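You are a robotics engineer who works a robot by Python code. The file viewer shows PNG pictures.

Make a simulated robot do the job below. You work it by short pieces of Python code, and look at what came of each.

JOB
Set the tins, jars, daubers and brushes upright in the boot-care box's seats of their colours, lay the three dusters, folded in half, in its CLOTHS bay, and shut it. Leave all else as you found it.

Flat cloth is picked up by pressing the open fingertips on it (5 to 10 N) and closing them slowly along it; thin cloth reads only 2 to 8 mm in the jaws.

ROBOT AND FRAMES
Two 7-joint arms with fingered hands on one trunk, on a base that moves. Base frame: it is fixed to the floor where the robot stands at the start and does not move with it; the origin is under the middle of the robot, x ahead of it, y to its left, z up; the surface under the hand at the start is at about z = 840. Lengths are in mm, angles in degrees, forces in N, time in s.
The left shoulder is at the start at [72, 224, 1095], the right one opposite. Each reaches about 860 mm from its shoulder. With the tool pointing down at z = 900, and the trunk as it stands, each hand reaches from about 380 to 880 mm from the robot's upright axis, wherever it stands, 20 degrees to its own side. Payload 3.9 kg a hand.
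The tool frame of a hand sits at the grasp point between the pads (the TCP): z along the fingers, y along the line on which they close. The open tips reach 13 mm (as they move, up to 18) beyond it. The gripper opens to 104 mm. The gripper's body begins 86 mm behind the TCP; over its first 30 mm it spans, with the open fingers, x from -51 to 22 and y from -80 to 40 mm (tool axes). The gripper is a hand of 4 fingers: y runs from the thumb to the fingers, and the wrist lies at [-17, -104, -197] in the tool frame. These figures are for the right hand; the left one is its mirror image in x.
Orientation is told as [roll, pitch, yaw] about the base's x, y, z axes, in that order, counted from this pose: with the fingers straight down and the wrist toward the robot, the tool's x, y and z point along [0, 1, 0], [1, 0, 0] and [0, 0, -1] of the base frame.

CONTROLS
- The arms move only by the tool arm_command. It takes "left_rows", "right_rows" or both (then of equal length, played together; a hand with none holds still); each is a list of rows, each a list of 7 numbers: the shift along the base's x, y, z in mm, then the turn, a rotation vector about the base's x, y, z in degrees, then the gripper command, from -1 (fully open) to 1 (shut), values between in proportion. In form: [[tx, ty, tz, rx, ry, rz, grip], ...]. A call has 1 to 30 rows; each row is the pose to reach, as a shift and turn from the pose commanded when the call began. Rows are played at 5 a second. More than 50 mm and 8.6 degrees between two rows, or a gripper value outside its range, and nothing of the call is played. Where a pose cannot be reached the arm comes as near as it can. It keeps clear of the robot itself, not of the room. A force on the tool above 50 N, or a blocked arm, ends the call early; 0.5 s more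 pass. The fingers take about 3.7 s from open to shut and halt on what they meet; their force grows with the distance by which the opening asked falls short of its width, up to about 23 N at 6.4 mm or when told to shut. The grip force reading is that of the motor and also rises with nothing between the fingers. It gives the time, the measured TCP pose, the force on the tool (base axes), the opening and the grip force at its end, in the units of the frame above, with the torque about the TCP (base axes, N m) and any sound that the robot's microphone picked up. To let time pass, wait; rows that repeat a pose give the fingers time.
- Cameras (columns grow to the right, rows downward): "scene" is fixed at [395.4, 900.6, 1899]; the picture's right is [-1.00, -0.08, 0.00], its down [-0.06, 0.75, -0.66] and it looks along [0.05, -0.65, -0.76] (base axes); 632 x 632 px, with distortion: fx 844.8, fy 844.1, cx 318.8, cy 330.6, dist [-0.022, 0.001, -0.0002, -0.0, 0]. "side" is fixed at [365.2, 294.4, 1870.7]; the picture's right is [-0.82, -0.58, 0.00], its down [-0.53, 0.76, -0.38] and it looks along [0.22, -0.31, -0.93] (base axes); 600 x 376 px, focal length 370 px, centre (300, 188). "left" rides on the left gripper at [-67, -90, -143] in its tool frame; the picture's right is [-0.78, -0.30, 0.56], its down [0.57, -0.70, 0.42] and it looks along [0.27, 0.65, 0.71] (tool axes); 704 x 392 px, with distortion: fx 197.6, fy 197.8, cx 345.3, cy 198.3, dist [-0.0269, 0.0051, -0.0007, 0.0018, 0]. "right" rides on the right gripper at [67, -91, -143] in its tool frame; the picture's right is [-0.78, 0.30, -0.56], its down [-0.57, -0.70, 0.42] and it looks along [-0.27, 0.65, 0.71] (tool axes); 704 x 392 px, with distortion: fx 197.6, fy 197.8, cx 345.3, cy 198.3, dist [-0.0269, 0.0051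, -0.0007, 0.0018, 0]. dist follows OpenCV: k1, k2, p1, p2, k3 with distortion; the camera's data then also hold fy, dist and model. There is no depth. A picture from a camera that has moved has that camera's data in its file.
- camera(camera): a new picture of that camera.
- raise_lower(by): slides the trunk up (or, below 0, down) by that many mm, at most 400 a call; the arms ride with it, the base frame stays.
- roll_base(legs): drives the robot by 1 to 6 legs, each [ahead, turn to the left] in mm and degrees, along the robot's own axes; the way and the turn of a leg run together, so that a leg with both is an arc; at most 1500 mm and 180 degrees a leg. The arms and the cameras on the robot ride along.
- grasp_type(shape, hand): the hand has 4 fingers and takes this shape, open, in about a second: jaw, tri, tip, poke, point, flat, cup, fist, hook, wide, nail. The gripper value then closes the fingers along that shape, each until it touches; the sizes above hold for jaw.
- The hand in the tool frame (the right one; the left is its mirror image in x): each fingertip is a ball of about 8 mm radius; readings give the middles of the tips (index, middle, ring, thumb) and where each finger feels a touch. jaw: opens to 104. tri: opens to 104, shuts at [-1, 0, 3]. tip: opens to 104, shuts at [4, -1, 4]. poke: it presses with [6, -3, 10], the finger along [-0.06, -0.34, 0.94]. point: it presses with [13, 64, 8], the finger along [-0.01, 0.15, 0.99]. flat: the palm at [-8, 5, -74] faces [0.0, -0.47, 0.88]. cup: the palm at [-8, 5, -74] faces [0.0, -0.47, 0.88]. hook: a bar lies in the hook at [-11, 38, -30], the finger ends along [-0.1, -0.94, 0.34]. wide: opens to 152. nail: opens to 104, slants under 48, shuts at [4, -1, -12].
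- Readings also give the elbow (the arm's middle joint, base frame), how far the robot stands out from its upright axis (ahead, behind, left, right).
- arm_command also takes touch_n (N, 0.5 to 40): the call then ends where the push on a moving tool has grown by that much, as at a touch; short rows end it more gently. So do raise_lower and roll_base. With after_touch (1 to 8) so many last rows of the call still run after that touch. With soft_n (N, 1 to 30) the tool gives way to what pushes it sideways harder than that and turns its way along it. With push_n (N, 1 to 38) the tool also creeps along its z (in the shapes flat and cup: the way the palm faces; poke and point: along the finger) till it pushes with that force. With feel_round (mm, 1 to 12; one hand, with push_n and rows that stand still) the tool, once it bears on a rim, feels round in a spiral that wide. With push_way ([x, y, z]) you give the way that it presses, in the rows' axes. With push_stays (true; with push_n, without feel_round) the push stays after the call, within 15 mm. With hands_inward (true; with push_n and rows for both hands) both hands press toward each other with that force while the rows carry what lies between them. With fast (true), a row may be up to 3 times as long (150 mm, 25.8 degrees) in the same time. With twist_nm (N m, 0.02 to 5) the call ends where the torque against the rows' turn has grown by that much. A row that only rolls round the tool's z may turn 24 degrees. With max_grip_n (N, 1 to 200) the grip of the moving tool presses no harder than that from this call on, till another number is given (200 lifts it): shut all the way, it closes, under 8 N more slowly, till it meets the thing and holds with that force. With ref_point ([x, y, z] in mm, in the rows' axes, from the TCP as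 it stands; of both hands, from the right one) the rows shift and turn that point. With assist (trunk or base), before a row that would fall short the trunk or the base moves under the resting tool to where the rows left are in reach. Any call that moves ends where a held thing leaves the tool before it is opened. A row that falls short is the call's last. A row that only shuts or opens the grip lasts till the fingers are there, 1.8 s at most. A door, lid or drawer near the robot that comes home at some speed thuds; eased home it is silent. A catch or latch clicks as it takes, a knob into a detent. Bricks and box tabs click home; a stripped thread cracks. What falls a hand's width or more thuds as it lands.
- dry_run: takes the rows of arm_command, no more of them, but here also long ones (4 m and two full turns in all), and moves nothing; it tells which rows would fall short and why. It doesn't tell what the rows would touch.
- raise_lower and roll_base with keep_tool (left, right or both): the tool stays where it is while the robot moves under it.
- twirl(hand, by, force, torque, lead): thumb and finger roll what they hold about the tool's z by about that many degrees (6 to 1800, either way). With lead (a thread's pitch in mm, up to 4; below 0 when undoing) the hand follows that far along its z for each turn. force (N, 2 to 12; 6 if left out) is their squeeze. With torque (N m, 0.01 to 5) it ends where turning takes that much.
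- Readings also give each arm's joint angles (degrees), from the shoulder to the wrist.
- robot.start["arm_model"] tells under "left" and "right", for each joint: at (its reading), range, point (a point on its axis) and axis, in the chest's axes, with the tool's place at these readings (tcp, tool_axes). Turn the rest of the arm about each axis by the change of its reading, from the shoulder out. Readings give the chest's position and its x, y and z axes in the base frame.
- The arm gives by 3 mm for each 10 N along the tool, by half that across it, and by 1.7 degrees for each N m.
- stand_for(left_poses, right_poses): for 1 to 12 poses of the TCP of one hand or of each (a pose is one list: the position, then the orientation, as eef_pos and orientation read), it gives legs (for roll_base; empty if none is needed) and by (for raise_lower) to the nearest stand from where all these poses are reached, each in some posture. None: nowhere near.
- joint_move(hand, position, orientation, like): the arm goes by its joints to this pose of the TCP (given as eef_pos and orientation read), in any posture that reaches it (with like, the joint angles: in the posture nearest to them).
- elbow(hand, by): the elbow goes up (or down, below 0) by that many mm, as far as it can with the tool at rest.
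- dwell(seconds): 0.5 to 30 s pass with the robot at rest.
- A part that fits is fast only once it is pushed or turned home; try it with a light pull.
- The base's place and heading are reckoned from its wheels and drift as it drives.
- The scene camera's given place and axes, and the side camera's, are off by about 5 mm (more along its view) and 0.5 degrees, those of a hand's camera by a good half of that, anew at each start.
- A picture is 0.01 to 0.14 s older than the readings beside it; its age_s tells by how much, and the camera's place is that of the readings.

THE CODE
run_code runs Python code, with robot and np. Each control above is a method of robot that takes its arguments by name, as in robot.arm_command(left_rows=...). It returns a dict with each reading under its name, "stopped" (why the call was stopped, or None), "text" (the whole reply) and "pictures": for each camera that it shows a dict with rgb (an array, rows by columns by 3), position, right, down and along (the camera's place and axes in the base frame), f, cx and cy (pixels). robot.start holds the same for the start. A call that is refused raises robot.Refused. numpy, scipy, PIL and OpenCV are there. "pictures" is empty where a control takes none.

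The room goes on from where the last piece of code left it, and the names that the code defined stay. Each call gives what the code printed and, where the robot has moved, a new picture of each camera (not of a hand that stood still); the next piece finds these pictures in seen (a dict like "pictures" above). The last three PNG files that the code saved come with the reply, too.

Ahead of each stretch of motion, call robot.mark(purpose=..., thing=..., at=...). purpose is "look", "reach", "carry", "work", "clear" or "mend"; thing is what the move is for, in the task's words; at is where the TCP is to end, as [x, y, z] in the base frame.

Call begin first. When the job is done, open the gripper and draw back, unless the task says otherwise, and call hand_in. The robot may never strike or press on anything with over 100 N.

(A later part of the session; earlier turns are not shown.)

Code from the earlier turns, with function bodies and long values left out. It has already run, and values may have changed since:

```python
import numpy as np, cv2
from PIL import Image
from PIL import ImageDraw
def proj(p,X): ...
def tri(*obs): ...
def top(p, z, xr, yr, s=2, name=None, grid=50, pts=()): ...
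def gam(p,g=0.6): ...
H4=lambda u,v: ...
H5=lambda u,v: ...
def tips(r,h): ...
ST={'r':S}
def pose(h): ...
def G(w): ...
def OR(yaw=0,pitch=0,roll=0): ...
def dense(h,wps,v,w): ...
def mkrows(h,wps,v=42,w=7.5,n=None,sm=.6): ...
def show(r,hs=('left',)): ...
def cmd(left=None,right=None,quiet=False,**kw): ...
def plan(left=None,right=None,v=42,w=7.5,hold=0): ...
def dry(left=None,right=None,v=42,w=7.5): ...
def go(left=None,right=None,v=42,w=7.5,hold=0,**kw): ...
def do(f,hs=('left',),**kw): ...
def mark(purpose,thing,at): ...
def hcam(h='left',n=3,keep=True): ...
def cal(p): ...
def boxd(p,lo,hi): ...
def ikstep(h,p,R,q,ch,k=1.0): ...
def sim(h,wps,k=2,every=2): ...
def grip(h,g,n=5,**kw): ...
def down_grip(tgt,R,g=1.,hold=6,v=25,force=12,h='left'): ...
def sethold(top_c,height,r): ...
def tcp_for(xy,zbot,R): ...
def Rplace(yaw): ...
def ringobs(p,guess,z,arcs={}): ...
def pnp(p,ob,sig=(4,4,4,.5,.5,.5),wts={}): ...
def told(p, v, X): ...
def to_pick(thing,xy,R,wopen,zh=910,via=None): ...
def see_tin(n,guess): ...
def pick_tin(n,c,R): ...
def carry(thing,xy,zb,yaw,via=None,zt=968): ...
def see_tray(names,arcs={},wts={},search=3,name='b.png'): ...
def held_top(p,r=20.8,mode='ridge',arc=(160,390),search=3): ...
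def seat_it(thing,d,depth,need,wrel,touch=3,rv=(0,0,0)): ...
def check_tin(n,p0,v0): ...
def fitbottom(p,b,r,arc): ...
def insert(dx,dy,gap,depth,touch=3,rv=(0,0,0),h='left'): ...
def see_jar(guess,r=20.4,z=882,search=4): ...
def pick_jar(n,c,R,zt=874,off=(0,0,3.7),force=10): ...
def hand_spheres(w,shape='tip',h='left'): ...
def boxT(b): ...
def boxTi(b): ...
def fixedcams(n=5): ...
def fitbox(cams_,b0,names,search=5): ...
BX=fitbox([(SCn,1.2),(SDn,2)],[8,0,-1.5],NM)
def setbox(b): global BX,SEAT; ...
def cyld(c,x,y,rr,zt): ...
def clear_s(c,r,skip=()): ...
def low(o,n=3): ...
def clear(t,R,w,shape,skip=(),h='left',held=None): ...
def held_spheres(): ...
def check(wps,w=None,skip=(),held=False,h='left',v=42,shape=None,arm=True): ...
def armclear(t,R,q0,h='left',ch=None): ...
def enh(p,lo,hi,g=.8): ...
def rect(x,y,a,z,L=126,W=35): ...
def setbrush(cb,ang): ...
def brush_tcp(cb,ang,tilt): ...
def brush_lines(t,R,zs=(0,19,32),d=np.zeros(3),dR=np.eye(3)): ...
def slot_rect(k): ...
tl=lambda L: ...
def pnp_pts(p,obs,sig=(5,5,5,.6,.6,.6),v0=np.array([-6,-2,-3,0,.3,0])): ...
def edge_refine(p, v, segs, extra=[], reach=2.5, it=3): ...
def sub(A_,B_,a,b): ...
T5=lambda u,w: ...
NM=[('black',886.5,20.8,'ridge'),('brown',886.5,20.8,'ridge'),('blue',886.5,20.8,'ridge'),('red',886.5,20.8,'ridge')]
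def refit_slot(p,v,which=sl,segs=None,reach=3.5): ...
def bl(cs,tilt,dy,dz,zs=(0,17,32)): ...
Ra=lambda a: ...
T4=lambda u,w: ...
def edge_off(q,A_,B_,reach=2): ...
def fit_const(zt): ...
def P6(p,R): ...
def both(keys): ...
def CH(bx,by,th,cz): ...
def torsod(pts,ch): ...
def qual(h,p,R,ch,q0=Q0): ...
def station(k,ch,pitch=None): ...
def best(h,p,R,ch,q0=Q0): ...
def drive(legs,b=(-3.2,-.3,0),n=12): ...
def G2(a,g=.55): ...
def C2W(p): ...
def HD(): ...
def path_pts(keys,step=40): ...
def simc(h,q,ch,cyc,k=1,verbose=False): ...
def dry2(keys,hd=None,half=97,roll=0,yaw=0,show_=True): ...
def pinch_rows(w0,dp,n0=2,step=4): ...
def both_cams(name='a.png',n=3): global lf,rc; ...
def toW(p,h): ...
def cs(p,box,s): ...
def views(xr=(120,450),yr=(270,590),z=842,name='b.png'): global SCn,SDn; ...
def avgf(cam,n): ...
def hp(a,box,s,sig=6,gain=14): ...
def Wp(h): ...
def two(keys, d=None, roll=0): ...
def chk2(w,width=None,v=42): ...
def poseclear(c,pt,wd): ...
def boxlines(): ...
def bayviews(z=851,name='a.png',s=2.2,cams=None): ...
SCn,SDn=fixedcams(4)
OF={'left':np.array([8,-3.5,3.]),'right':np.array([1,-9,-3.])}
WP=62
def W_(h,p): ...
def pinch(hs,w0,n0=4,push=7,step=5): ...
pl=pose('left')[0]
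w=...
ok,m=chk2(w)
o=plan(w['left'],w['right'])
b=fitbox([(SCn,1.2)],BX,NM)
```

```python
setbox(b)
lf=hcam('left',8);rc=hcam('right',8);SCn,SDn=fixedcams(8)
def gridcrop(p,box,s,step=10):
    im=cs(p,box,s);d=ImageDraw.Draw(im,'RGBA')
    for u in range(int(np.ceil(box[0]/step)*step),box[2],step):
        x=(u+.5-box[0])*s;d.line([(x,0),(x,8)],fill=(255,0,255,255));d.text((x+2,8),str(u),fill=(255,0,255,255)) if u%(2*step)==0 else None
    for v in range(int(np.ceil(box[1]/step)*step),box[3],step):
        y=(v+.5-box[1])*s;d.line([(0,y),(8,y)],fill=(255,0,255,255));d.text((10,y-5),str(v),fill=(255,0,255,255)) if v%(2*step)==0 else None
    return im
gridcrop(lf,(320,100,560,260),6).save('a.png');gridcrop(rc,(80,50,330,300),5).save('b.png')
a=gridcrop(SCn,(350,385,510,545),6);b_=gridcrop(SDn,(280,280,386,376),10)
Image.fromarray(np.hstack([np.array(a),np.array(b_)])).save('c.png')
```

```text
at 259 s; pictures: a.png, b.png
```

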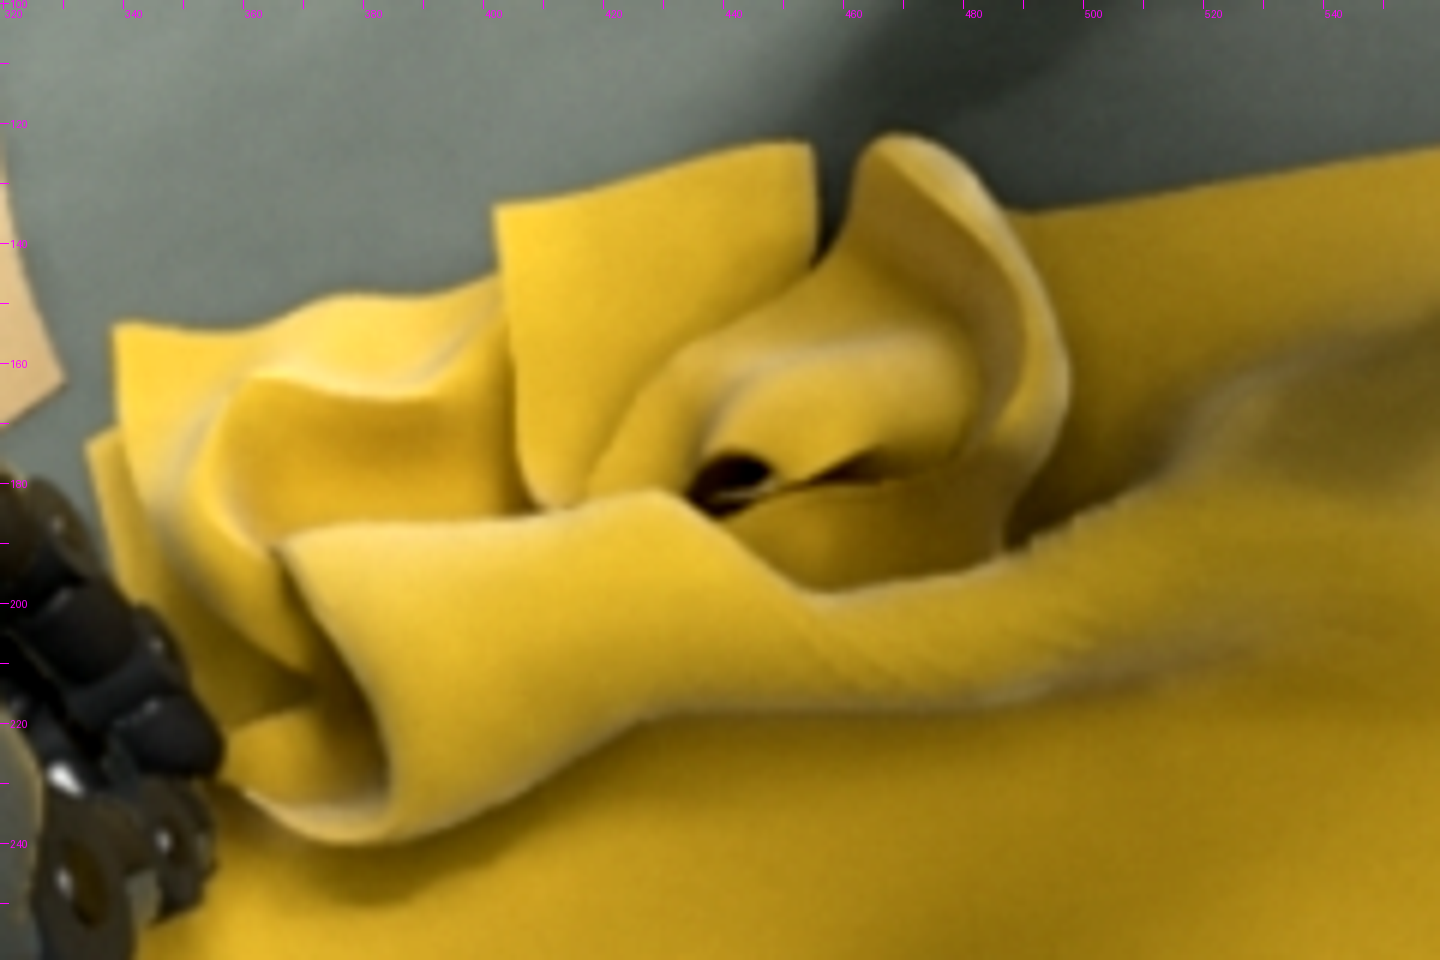

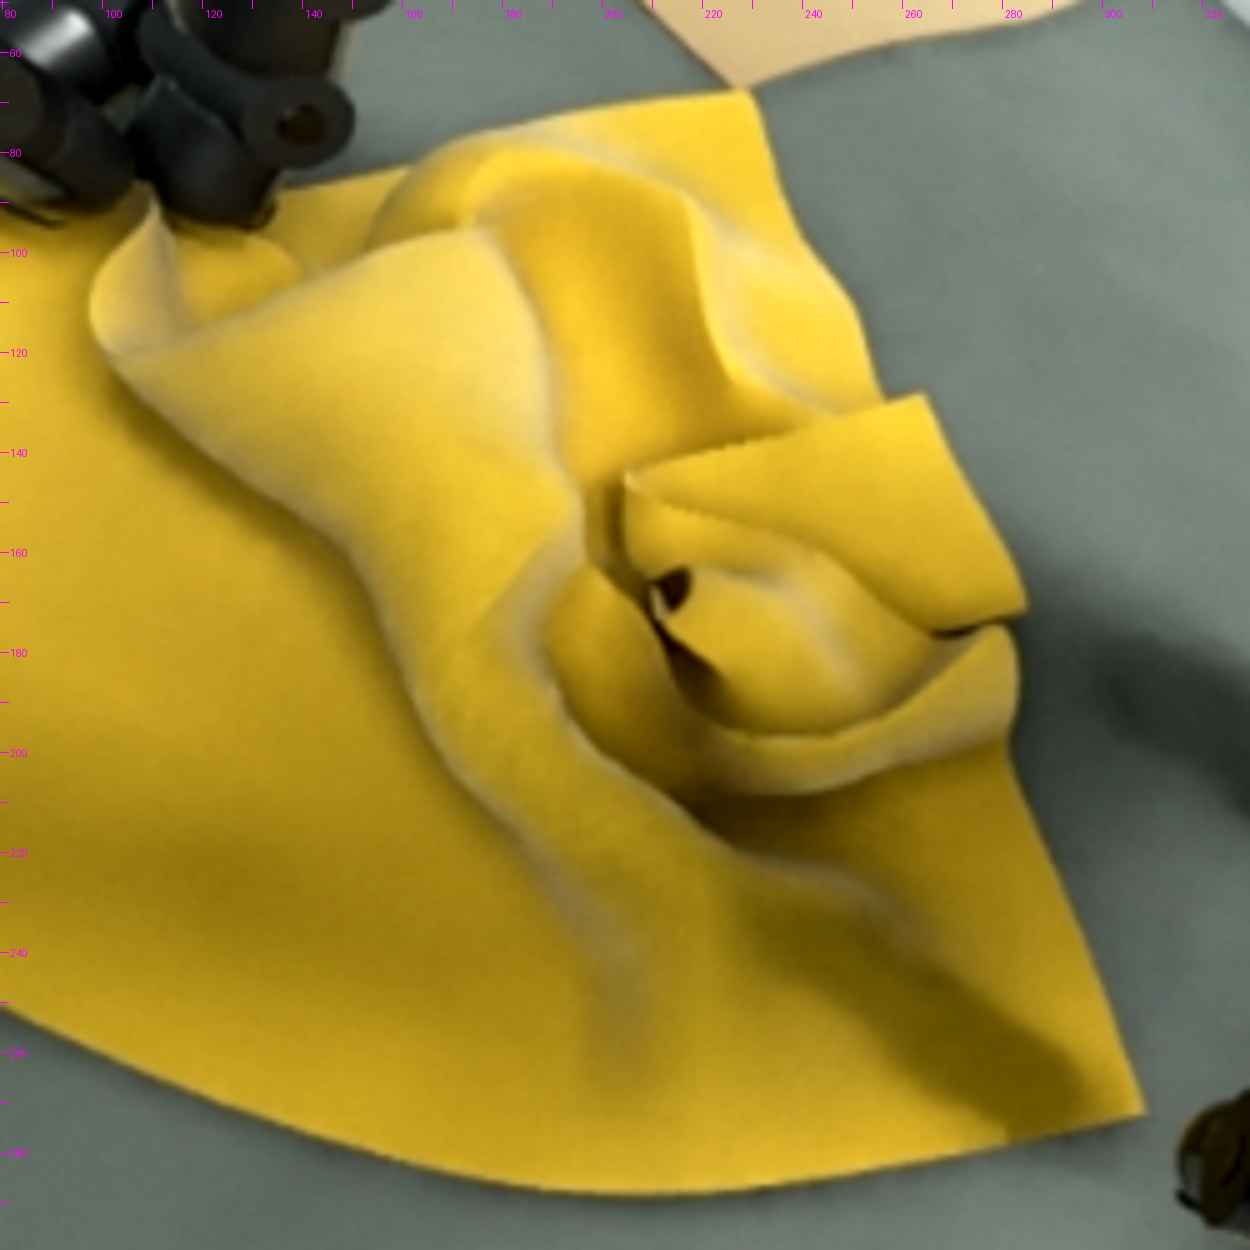

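```python
Lw,Rw=toW(lf,'left'),toW(rc,'right')
PTS={'flap corner':((402,133.5),(264,128)),'flap 2':((454,123.5),(285,171)),'flap 3':((409,183),(204.5,145)),'ear':((468,122),(280,175)),'FR':((630,115),(308.5,272)),'earbase':((490,135),(281,199)),'BL':((338.5,153.5),(229,67.5)),'roll tip':((366,190),(176,95.5)),'roll2':((428,181),(195,152)),'hole':((440,178),(213,167))}
X3={}
for k,(a,b_) in PTS.items():X3[k],e=tri((Lw,a),(Rw,b_));print(k,X3[k],e)
def dots(p,box,s):
    im=gridcrop(p,box,s);d=ImageDraw.Draw(im)
    for k,X in X3.items():
        u,v=(proj(p,X)+.5-np.array(box[:2]))*s;d.ellipse([u-3,v-3,u+3,v+3],fill=(255,0,0));d.text((u+4,v),k,fill=(255,0,0))
    return im
dots(SCn,(350,385,510,545),7).save('a.png');dots(SDn,(280,290,386,376),11).save('b.png')
print(Wp('left'),Wp('right'))
```

```text
flap corner [341.7 219.9 870.4] [0.4, 0.4]
flap 2 [324.6 179.5 856.4] [0.7, 0.7]
flap 3 [293.5 242.7 861.7] [1.6, 1.6]
ear [304.1 179.7 871.5] [0.1, 0.1]
FR [254.9 105.6 837.9] [1.1, 1.1]
earbase [299.8 166.2 846.1] [0.1, 0.1]
BL [375.1 284.  875.8] [0.4, 0.4]
roll tip [302.7 275.6 879. ] [0.1, 0.1]
roll2 [270.5 232.8 882.4] [1.4, 1.4]
hole [276.9 222.9 867.4] [1.2, 1.2]
[282.9 315.5 866.2] [281.4 101.1 879.9]
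at 259 s; pictures: a.png, b.png
```

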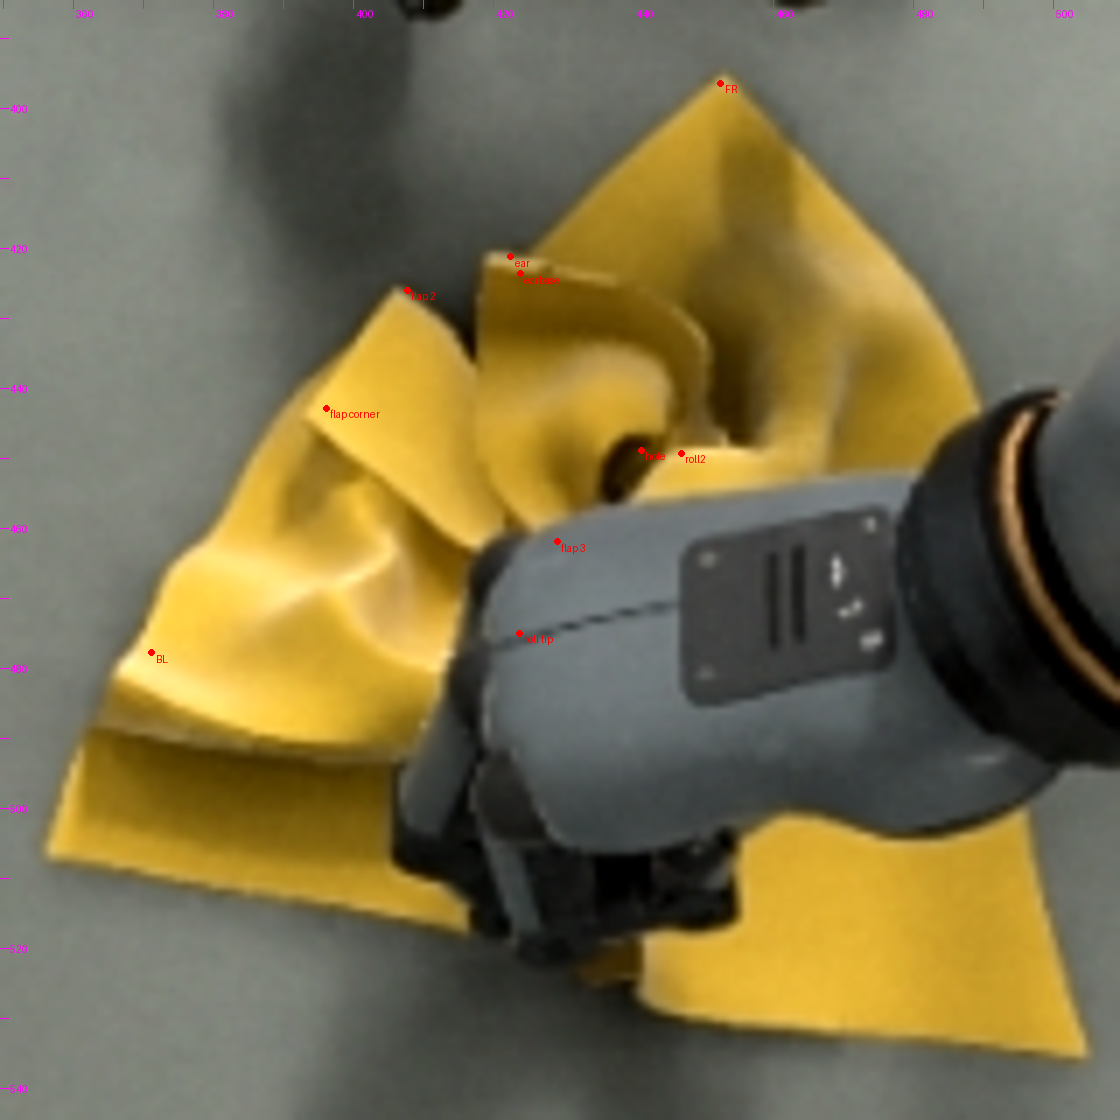

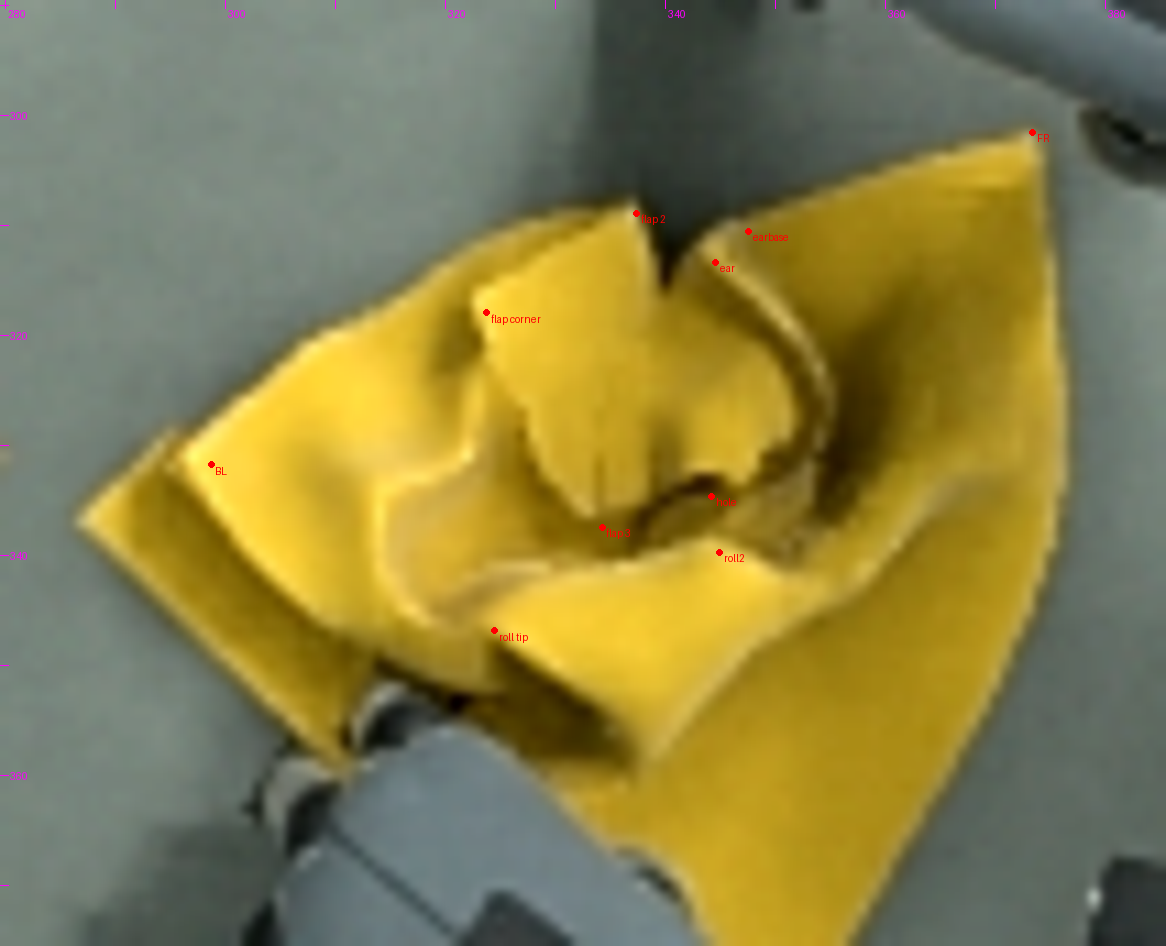

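```python
def dens(c,n=80):
    c=np.array(c,float);s=np.r_[0,np.cumsum(np.linalg.norm(np.diff(c,axis=0),axis=1))];t=np.linspace(0,s[-1],n);return np.c_[np.interp(t,s,c[:,0]),np.interp(t,s,c[:,1])]
cS=dens([(419,421),(428,422.3),(436,424),(446,429),(451,435),(450.5,443)]);cR=dens([(281,176),(268,186),(255,195),(240,199),(225,197),(216,187)]);cD=dens([(344,311),(351,317),(355,324),(355,329)])
for uv in[(466,123),(474,126),(482,134),(489,147),(493,161),(490,173)]:
    o=[]
    for p,c in((Rw,cR),(SCn,cS),(SDn,cD)):
        rs=[tri((Lw,uv),(p,x)) for x in c];i=int(np.argmin([x[1][0] for x in rs]));o.append((rs[i][0].tolist(),rs[i][1][0]))
    print(uv,o)
a=top(gam(SDn,.8),862,(200,400),(90,330),s=4,grid=20);b_=top(gam(Lw,.8),862,(200,400),(90,330),s=4,grid=20)
c=top(gam(SCn,.8),862,(200,400),(90,330),s=4,grid=20);d=top(gam(Rw,.8),862,(200,400),(90,330),s=4,grid=20)
Image.fromarray(np.vstack([np.hstack([np.array(a),np.array(b_)]),np.hstack([np.array(c),np.array(d)])])).save('a.png')
```

```text
(466, 123) [([308.0, 178.8, 866.7], 0.5), ([302.1, 182.5, 874.3], 0.0), ([267.1, 201.6, 914.6], 1.3)]
(474, 126) [([297.8, 179.6, 871.0], 0.0), ([300.7, 177.7, 867.4], 0.0), ([305.7, 174.6, 861.3], 0.0)]
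(482, 134) [([287.0, 181.6, 871.4], 0.0), ([289.5, 179.9, 868.1], 0.1), ([296.4, 175.1, 858.5], 0.0)]
(489, 147) [([276.7, 184.7, 868.0], 0.1), ([276.6, 184.8, 868.2], 0.0), ([291.8, 173.7, 844.2], 0.1)]
(493, 161) [([265.2, 191.1, 868.7], 0.0), ([267.0, 189.7, 865.5], 0.0), ([264.7, 191.4, 869.5], 0.0)]
(490, 173) [([257.3, 199.6, 872.3], 0.2), ([261.8, 196.2, 863.1], 0.0), ([261.5, 195.9, 863.5], 0.5)]
at 259 s; pictures: a.png
```

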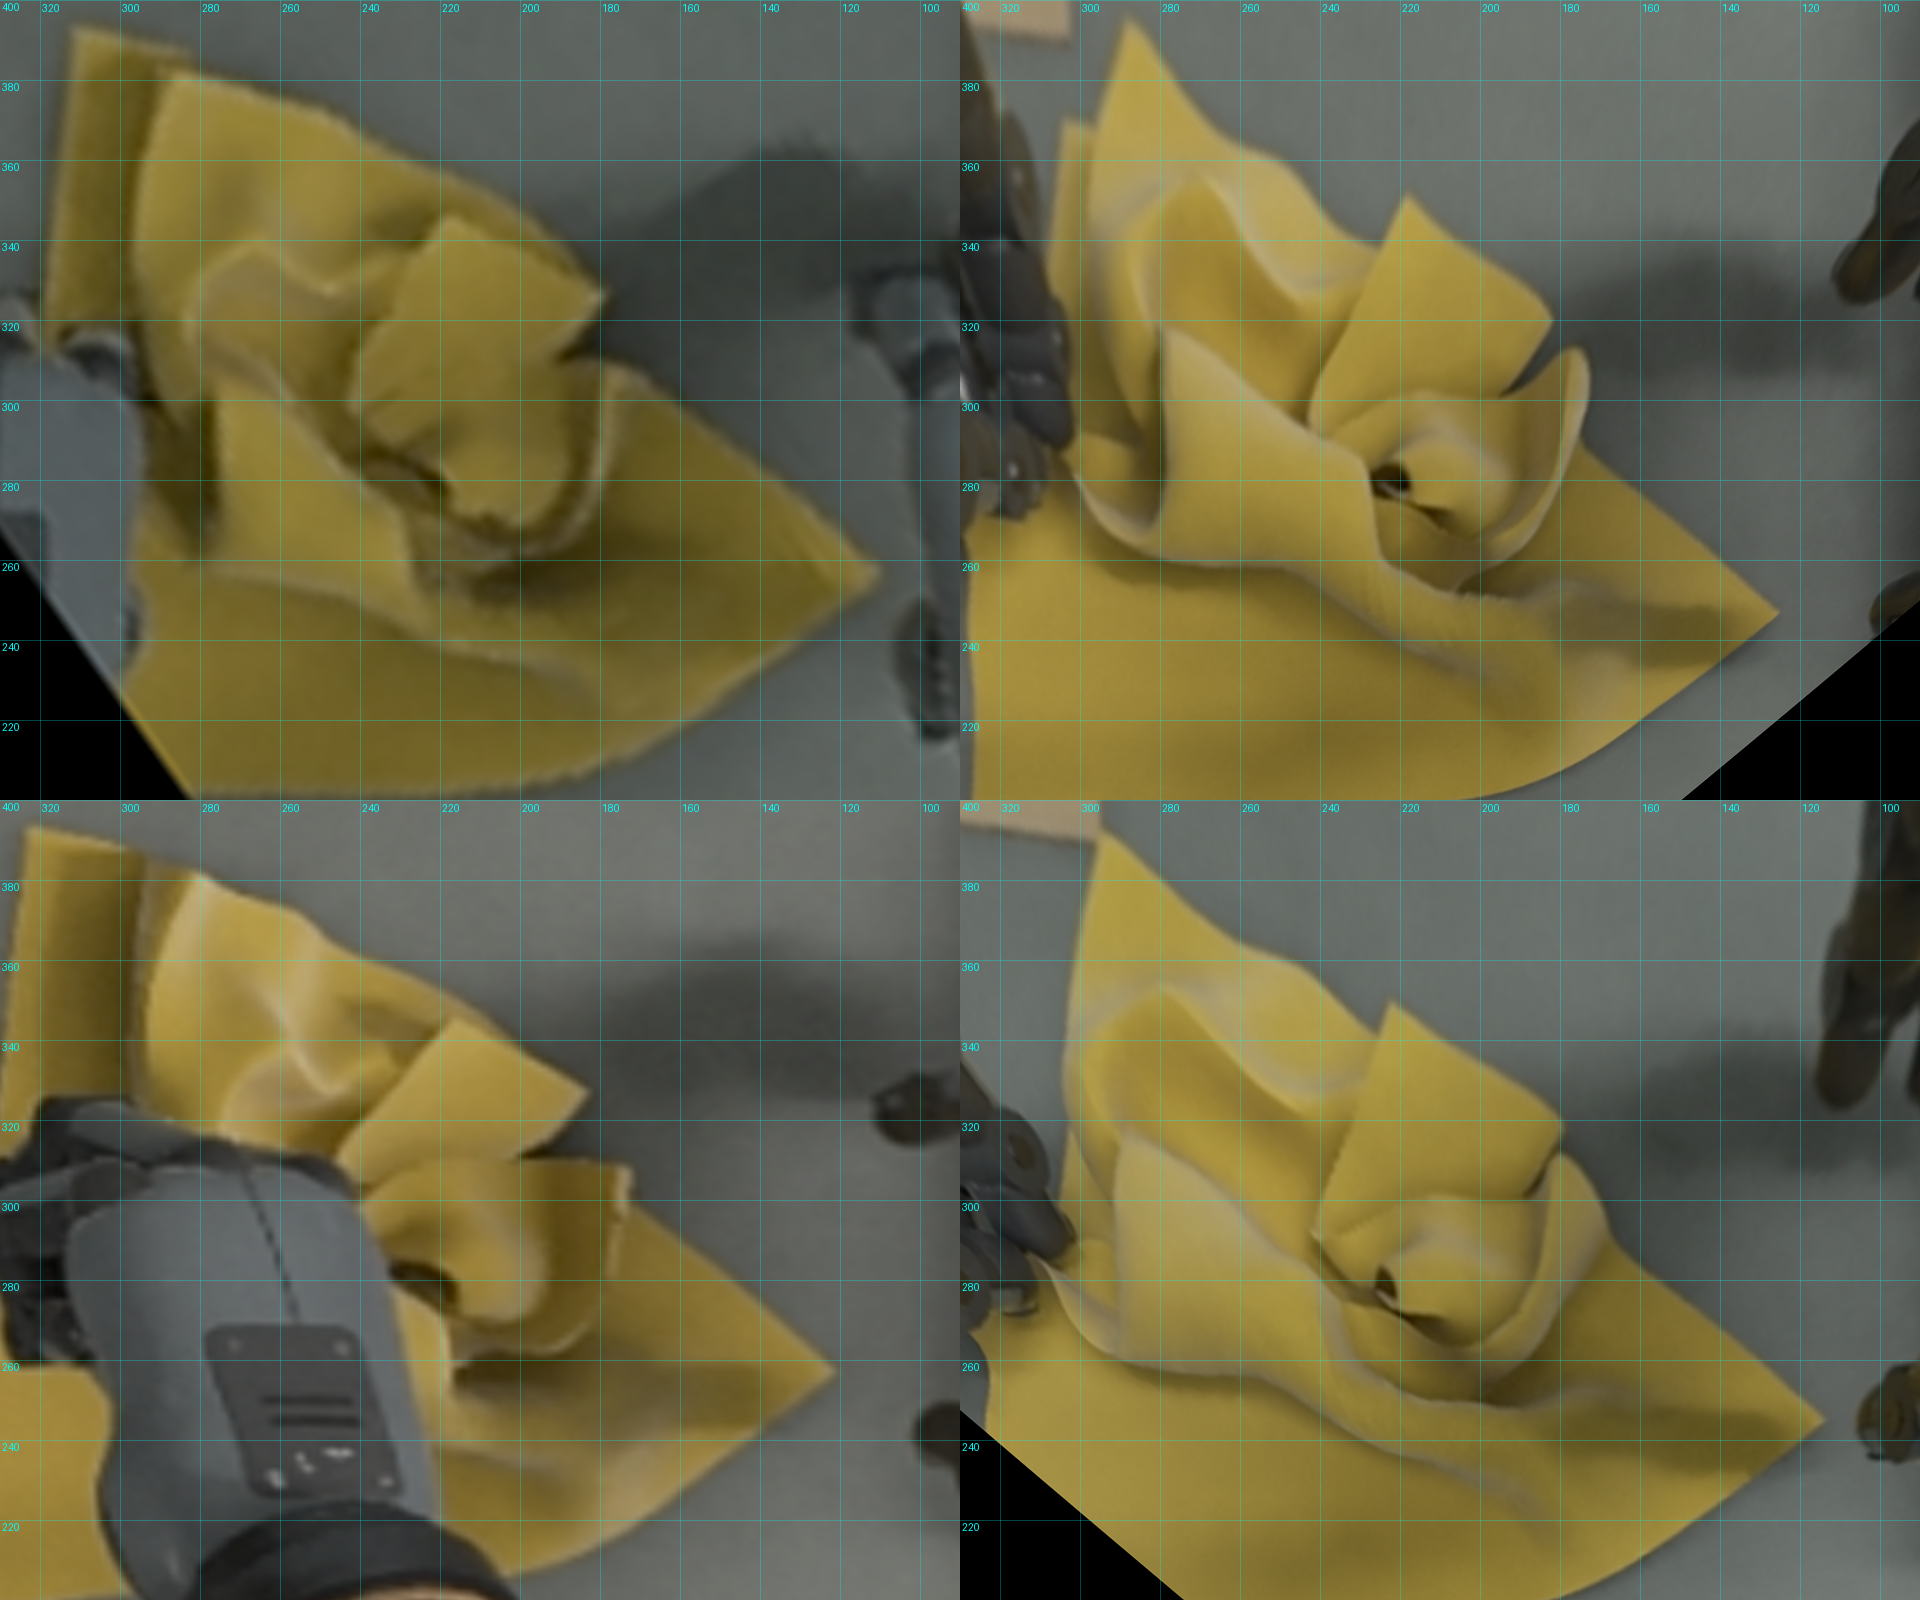

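```python
pl=pose('left')[0]
w={'left':[(pl+[0,120,0],None,1.,12)]}
rr=dry(**w)
mark('mend','yellow duster',w['left'][-1][0])
r=go(**w)
def look4(z=852,xr=(160,420),yr=(120,480),s=2.6):
    global lf,rc,SCn,SDn,Lw,Rw
    lf=hcam('left',5);rc=hcam('right',5);SCn,SDn=fixedcams(5);Lw,Rw=toW(lf,'left'),toW(rc,'right')
    tp=[t_[:2] for h in OF for t_ in tips(ST['r'],h)-OF[h]]
    A=[np.array(top(gam(p,.8),z,xr,yr,s=s,grid=20,pts=tp)) for p in(SDn,Lw,SCn,Rw)]
    Image.fromarray(np.vstack([np.hstack(A[:2]),np.hstack(A[2:])])).save('a.png')
look4()
```

```text
12 rows: every row is in reach
left fingertips at the last pose, as now bent (base frame): [[304.0, 424.0, 866.0], [299.0, 443.0, 868.0], [284.0, 462.0, 933.0], [290.0, 430.0, 871.0]]
left t 261.3 pos [290.7, 432.5, 869.7] ori [0.2, -1.6, 0.0] F [-0.2, 0.2, -0.1] T [-0.07, -0.05, -0.03] w 6.6 gf 20.0 elb [66.0, 694.7, 1280.0]
at 261 s; pictures: scene, left, side, a.png
```

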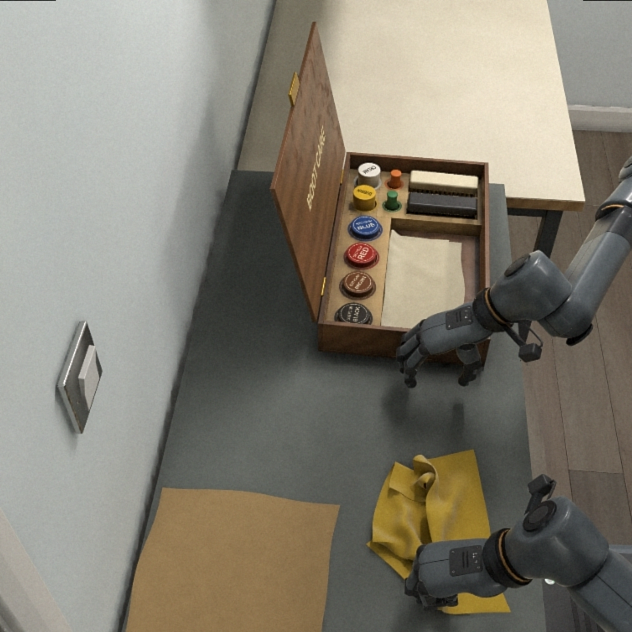

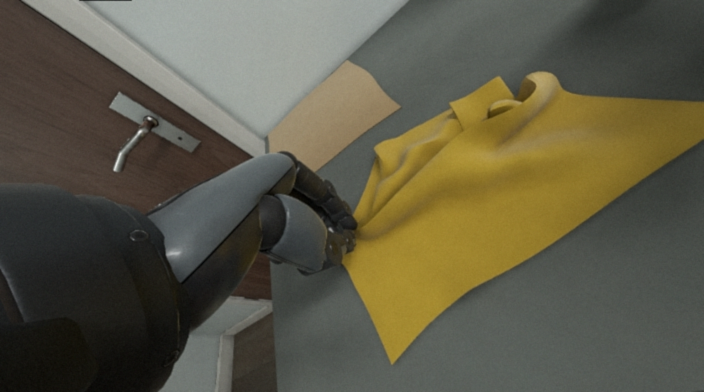

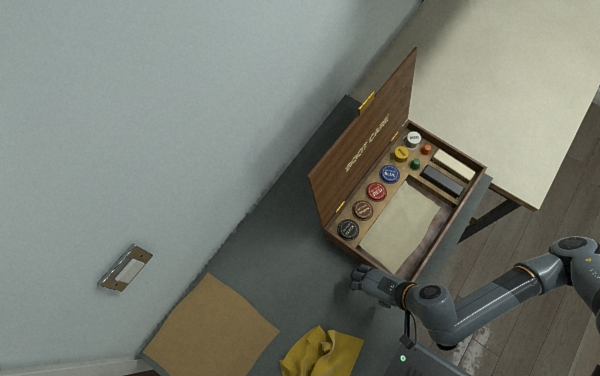

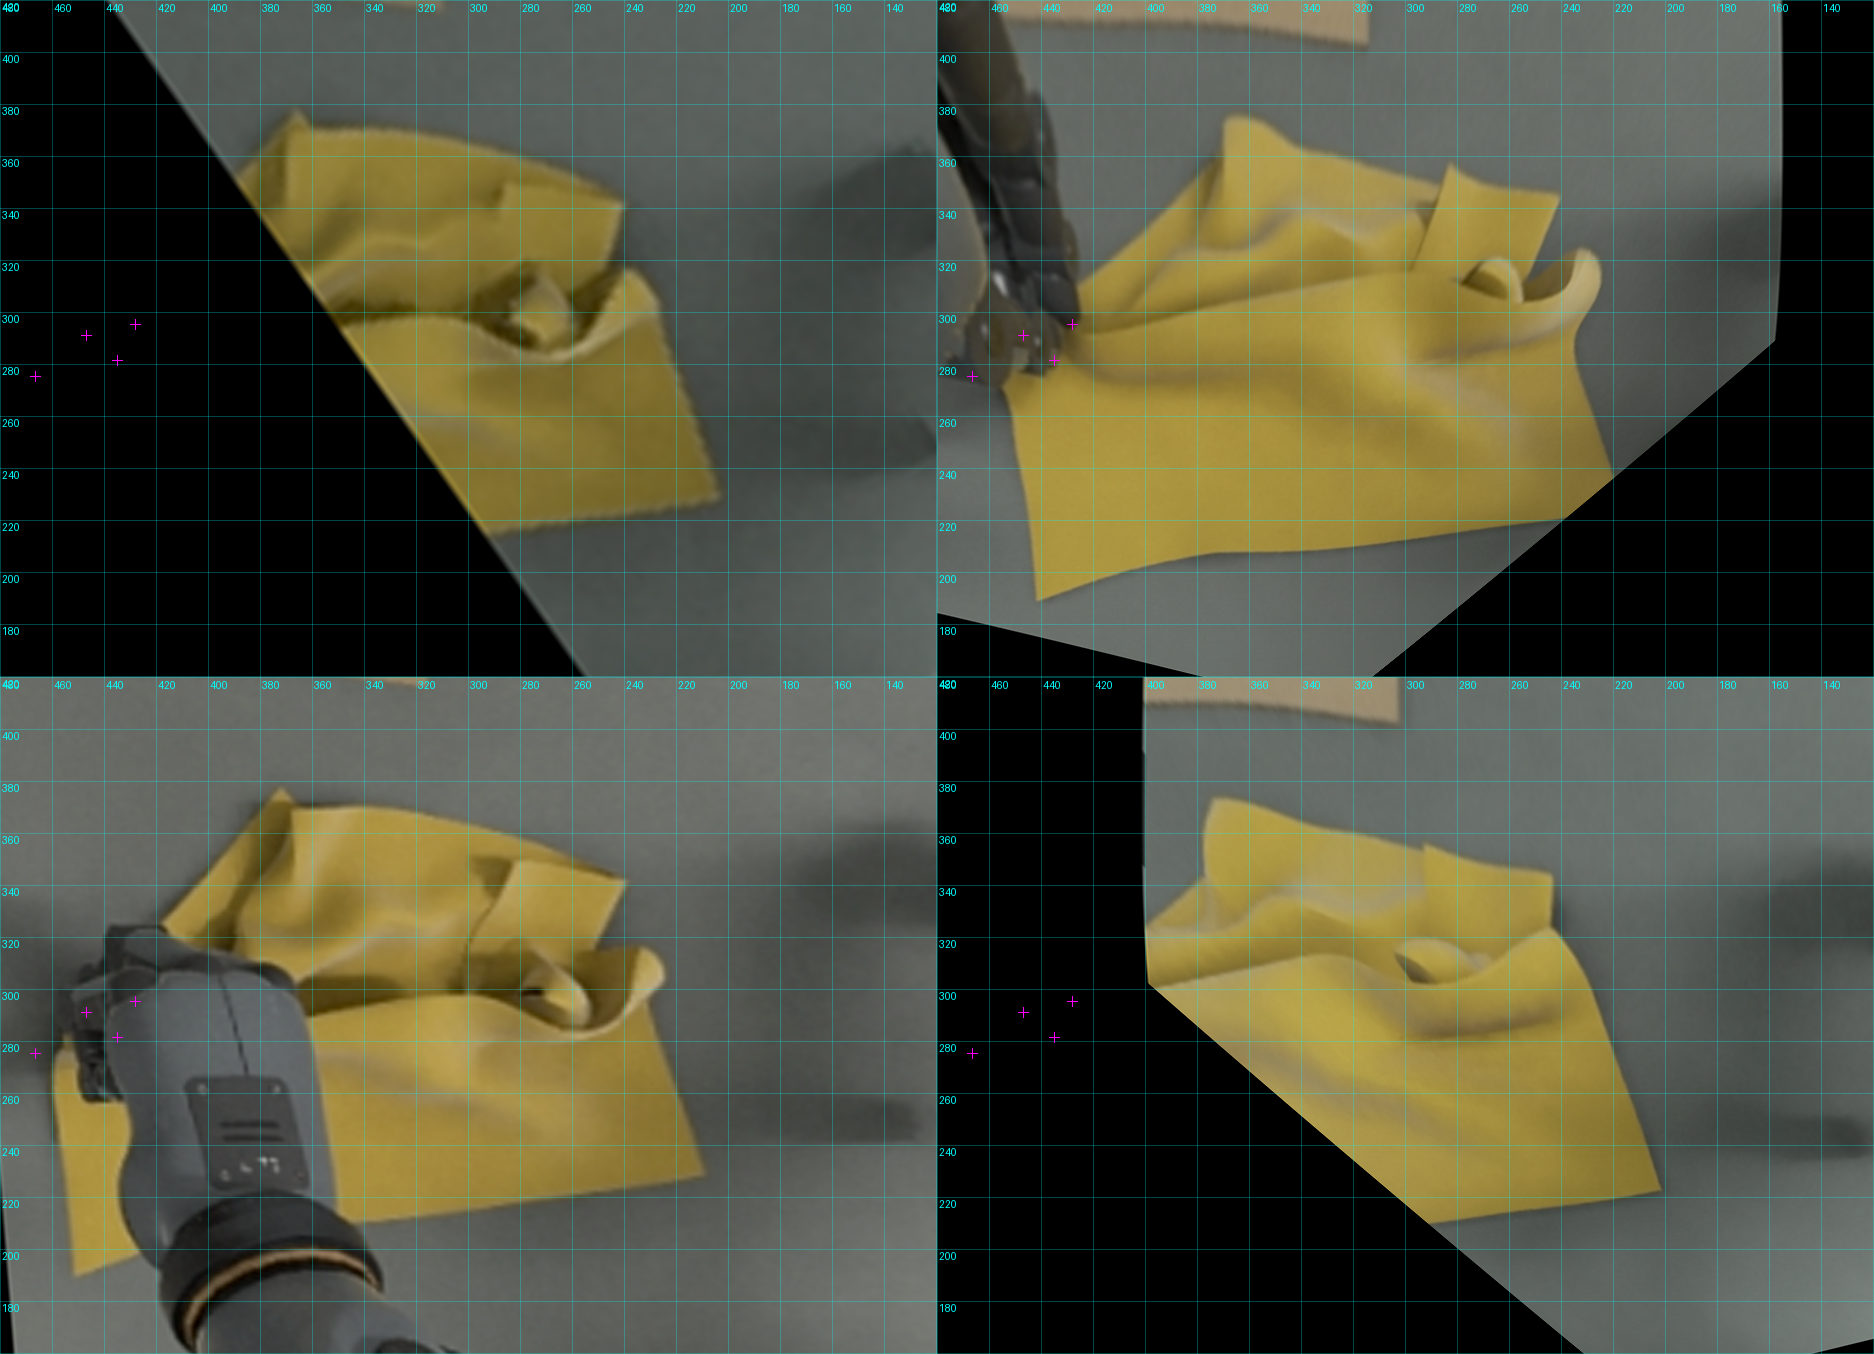

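```python
gridcrop(lf,(430,55,590,175),8).save('a.png')
p_=proj(Rw,np.array([310,265,860.]));print(p_);u0,v0=int(p_[0]),int(p_[1])
gridcrop(rc,(max(0,u0-70),max(0,v0-60),u0+70,v0+60),8).save('b.png')
a=gridcrop(SCn,(385,445,465,515),12);b_=gridcrop(SDn,(295,318,351,367),17.15)
Image.fromarray(np.hstack([np.array(a)[:840],np.array(b_)[:840]])).save('c.png')
```

```text
[195.6 118.6]
at 261 s; pictures: a.png, b.png, c.png
```

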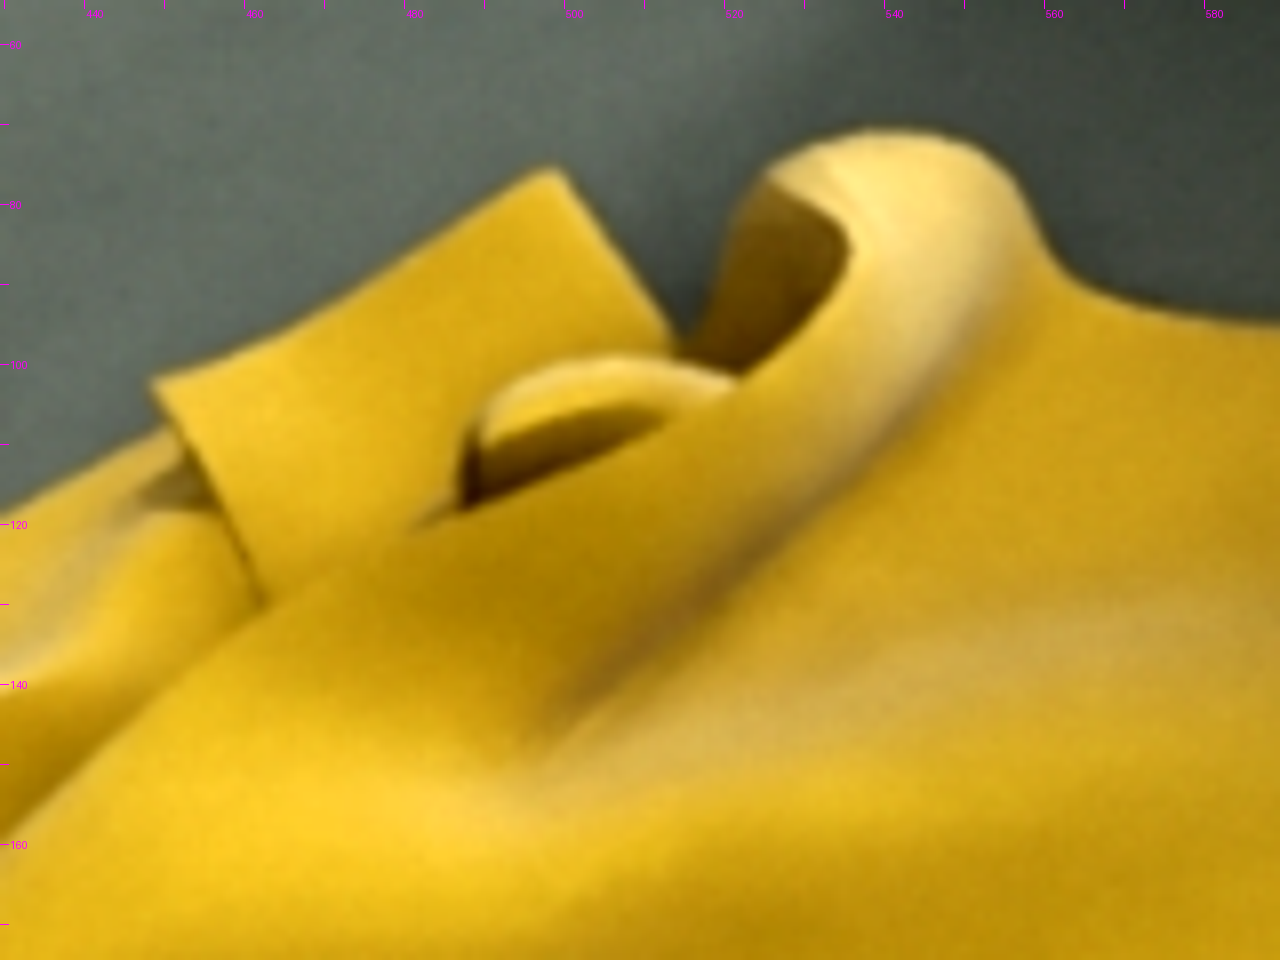

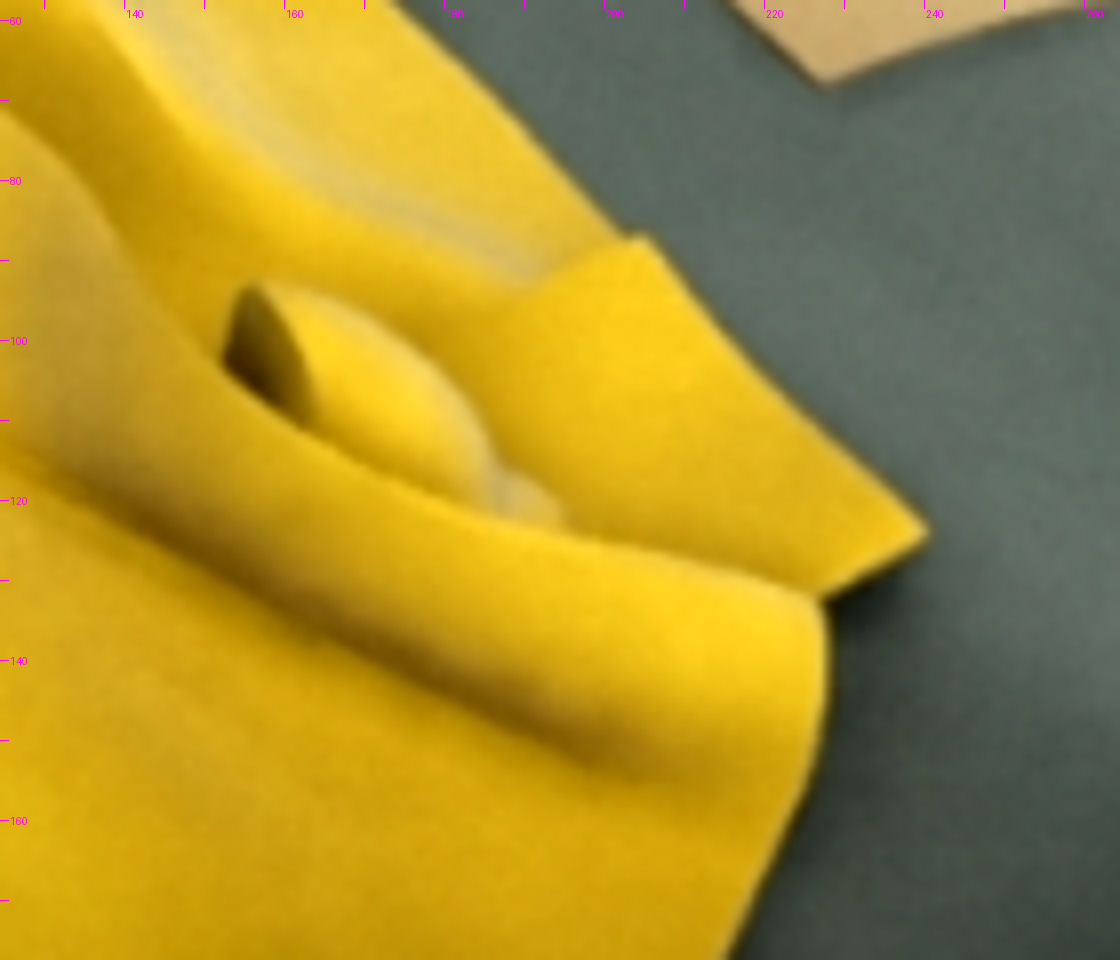

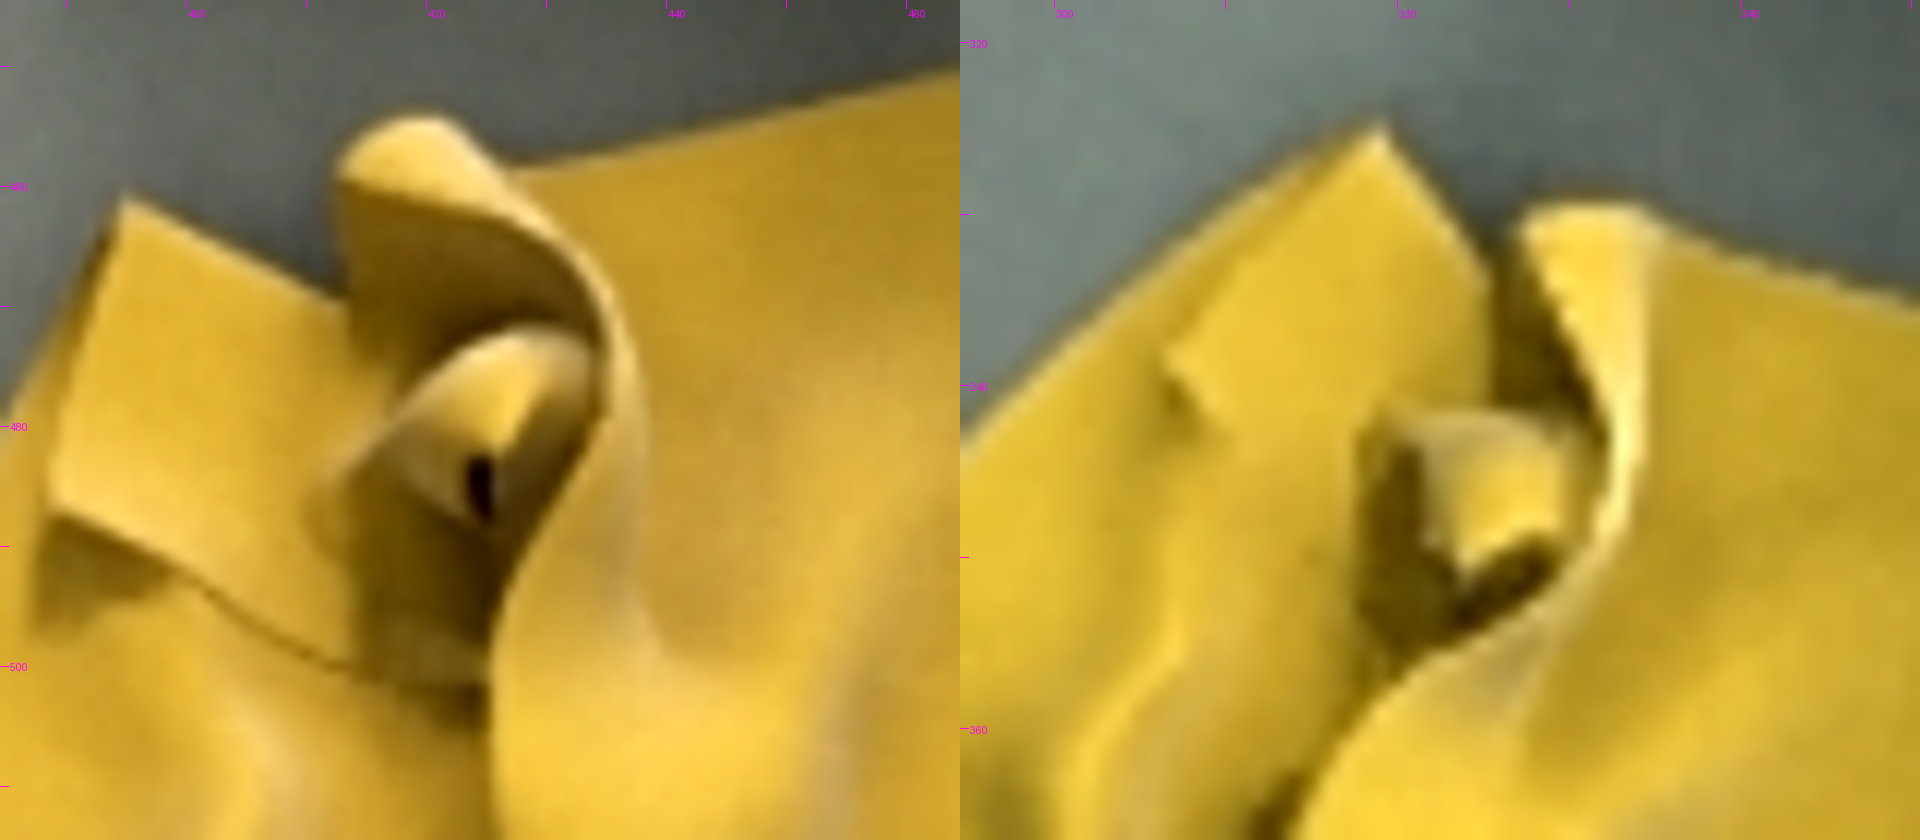

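```python
print('tip',tri((Lw,(525,77)),(SCn,(413,459)),(SDn,(327,330.5)),(Rw,(227,132))))
cS=dens([(413,459),(420,461),(427,463),(432,467),(434.5,473),(434.5,479),(430,486)]);cR=dens([(227,132),(212,127.5),(197,124.5),(183,121),(168,114),(155,105)])
for uv in[(530,80),(535,85),(533,91),(527,98),(520,103)]:
    o=[]
    for p,c in((Rw,cR),(SCn,cS)):
        rs=[tri((Lw,uv),(p,x)) for x in c];i=int(np.argmin([x[1][0] for x in rs]));o.append((rs[i][0].tolist(),rs[i][1][0]))
    print(uv,o)
print('hump tip',tri((SCn,(426,482)),(SDn,(324,350.5)),(Rw,(156,93.5))))
wr=[(W_('right',[288,150,900]),OR(18),G(42),20),(W_('right',[303,236,900]),OR(45),G(22),20)]
rr=dry(right=wr)
if 'every row' in rr['text']:
    mark('mend','yellow duster',wr[-1][0])
    r=go(right=wr,hold=1)
    rc=hcam('right',5);Rw=toW(rc,'right');lf=hcam('left',5);Lw=toW(lf,'left')
    gridcrop(rc,(250,130,430,330),6).save('a.png');gridcrop(lf,(440,0,640,170),6).save('b.png')
```

```text
tip (array([317.1, 240.2, 860.7]), [1.3, 1.1, 0.8, 0.6])
(530, 80) [([304.3, 249.5, 868.2], 0.0), ([294.5, 259.4, 879.8], 0.0)]
(535, 85) [([293.8, 256.0, 873.1], 0.0), ([292.8, 257.0, 874.3], 0.0)]
(533, 91) [([289.2, 261.8, 874.8], 0.0), ([289.8, 261.2, 874.1], 0.0)]
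(527, 98) [([287.0, 268.0, 875.3], 0.1), ([287.5, 267.5, 874.4], 0.1)]
(520, 103) [([289.5, 270.5, 871.8], 0.0), ([287.3, 272.6, 874.6], 0.1)]
hump tip (array([298.2, 284.3, 874.8]), [1.0, 1.3, 2.1])
10 rows: every row is in reach
right fingertips at the last pose, as now bent (base frame): [[324.0, 261.0, 894.0], [339.0, 246.0, 894.0], [355.0, 231.0, 898.0], [276.0, 199.0, 894.0]]
right t 264.0 pos [303.7, 227.1, 897.8] ori [0.3, -0.1, 45.0] F [0.1, -0.7, 0.9] T [0.04, 0.06, 0.03] w 19.4 gf 0.1 elb [64.9, -161.0, 1074.0]
at 264 s; pictures: scene, right, side, a.png, b.png
```

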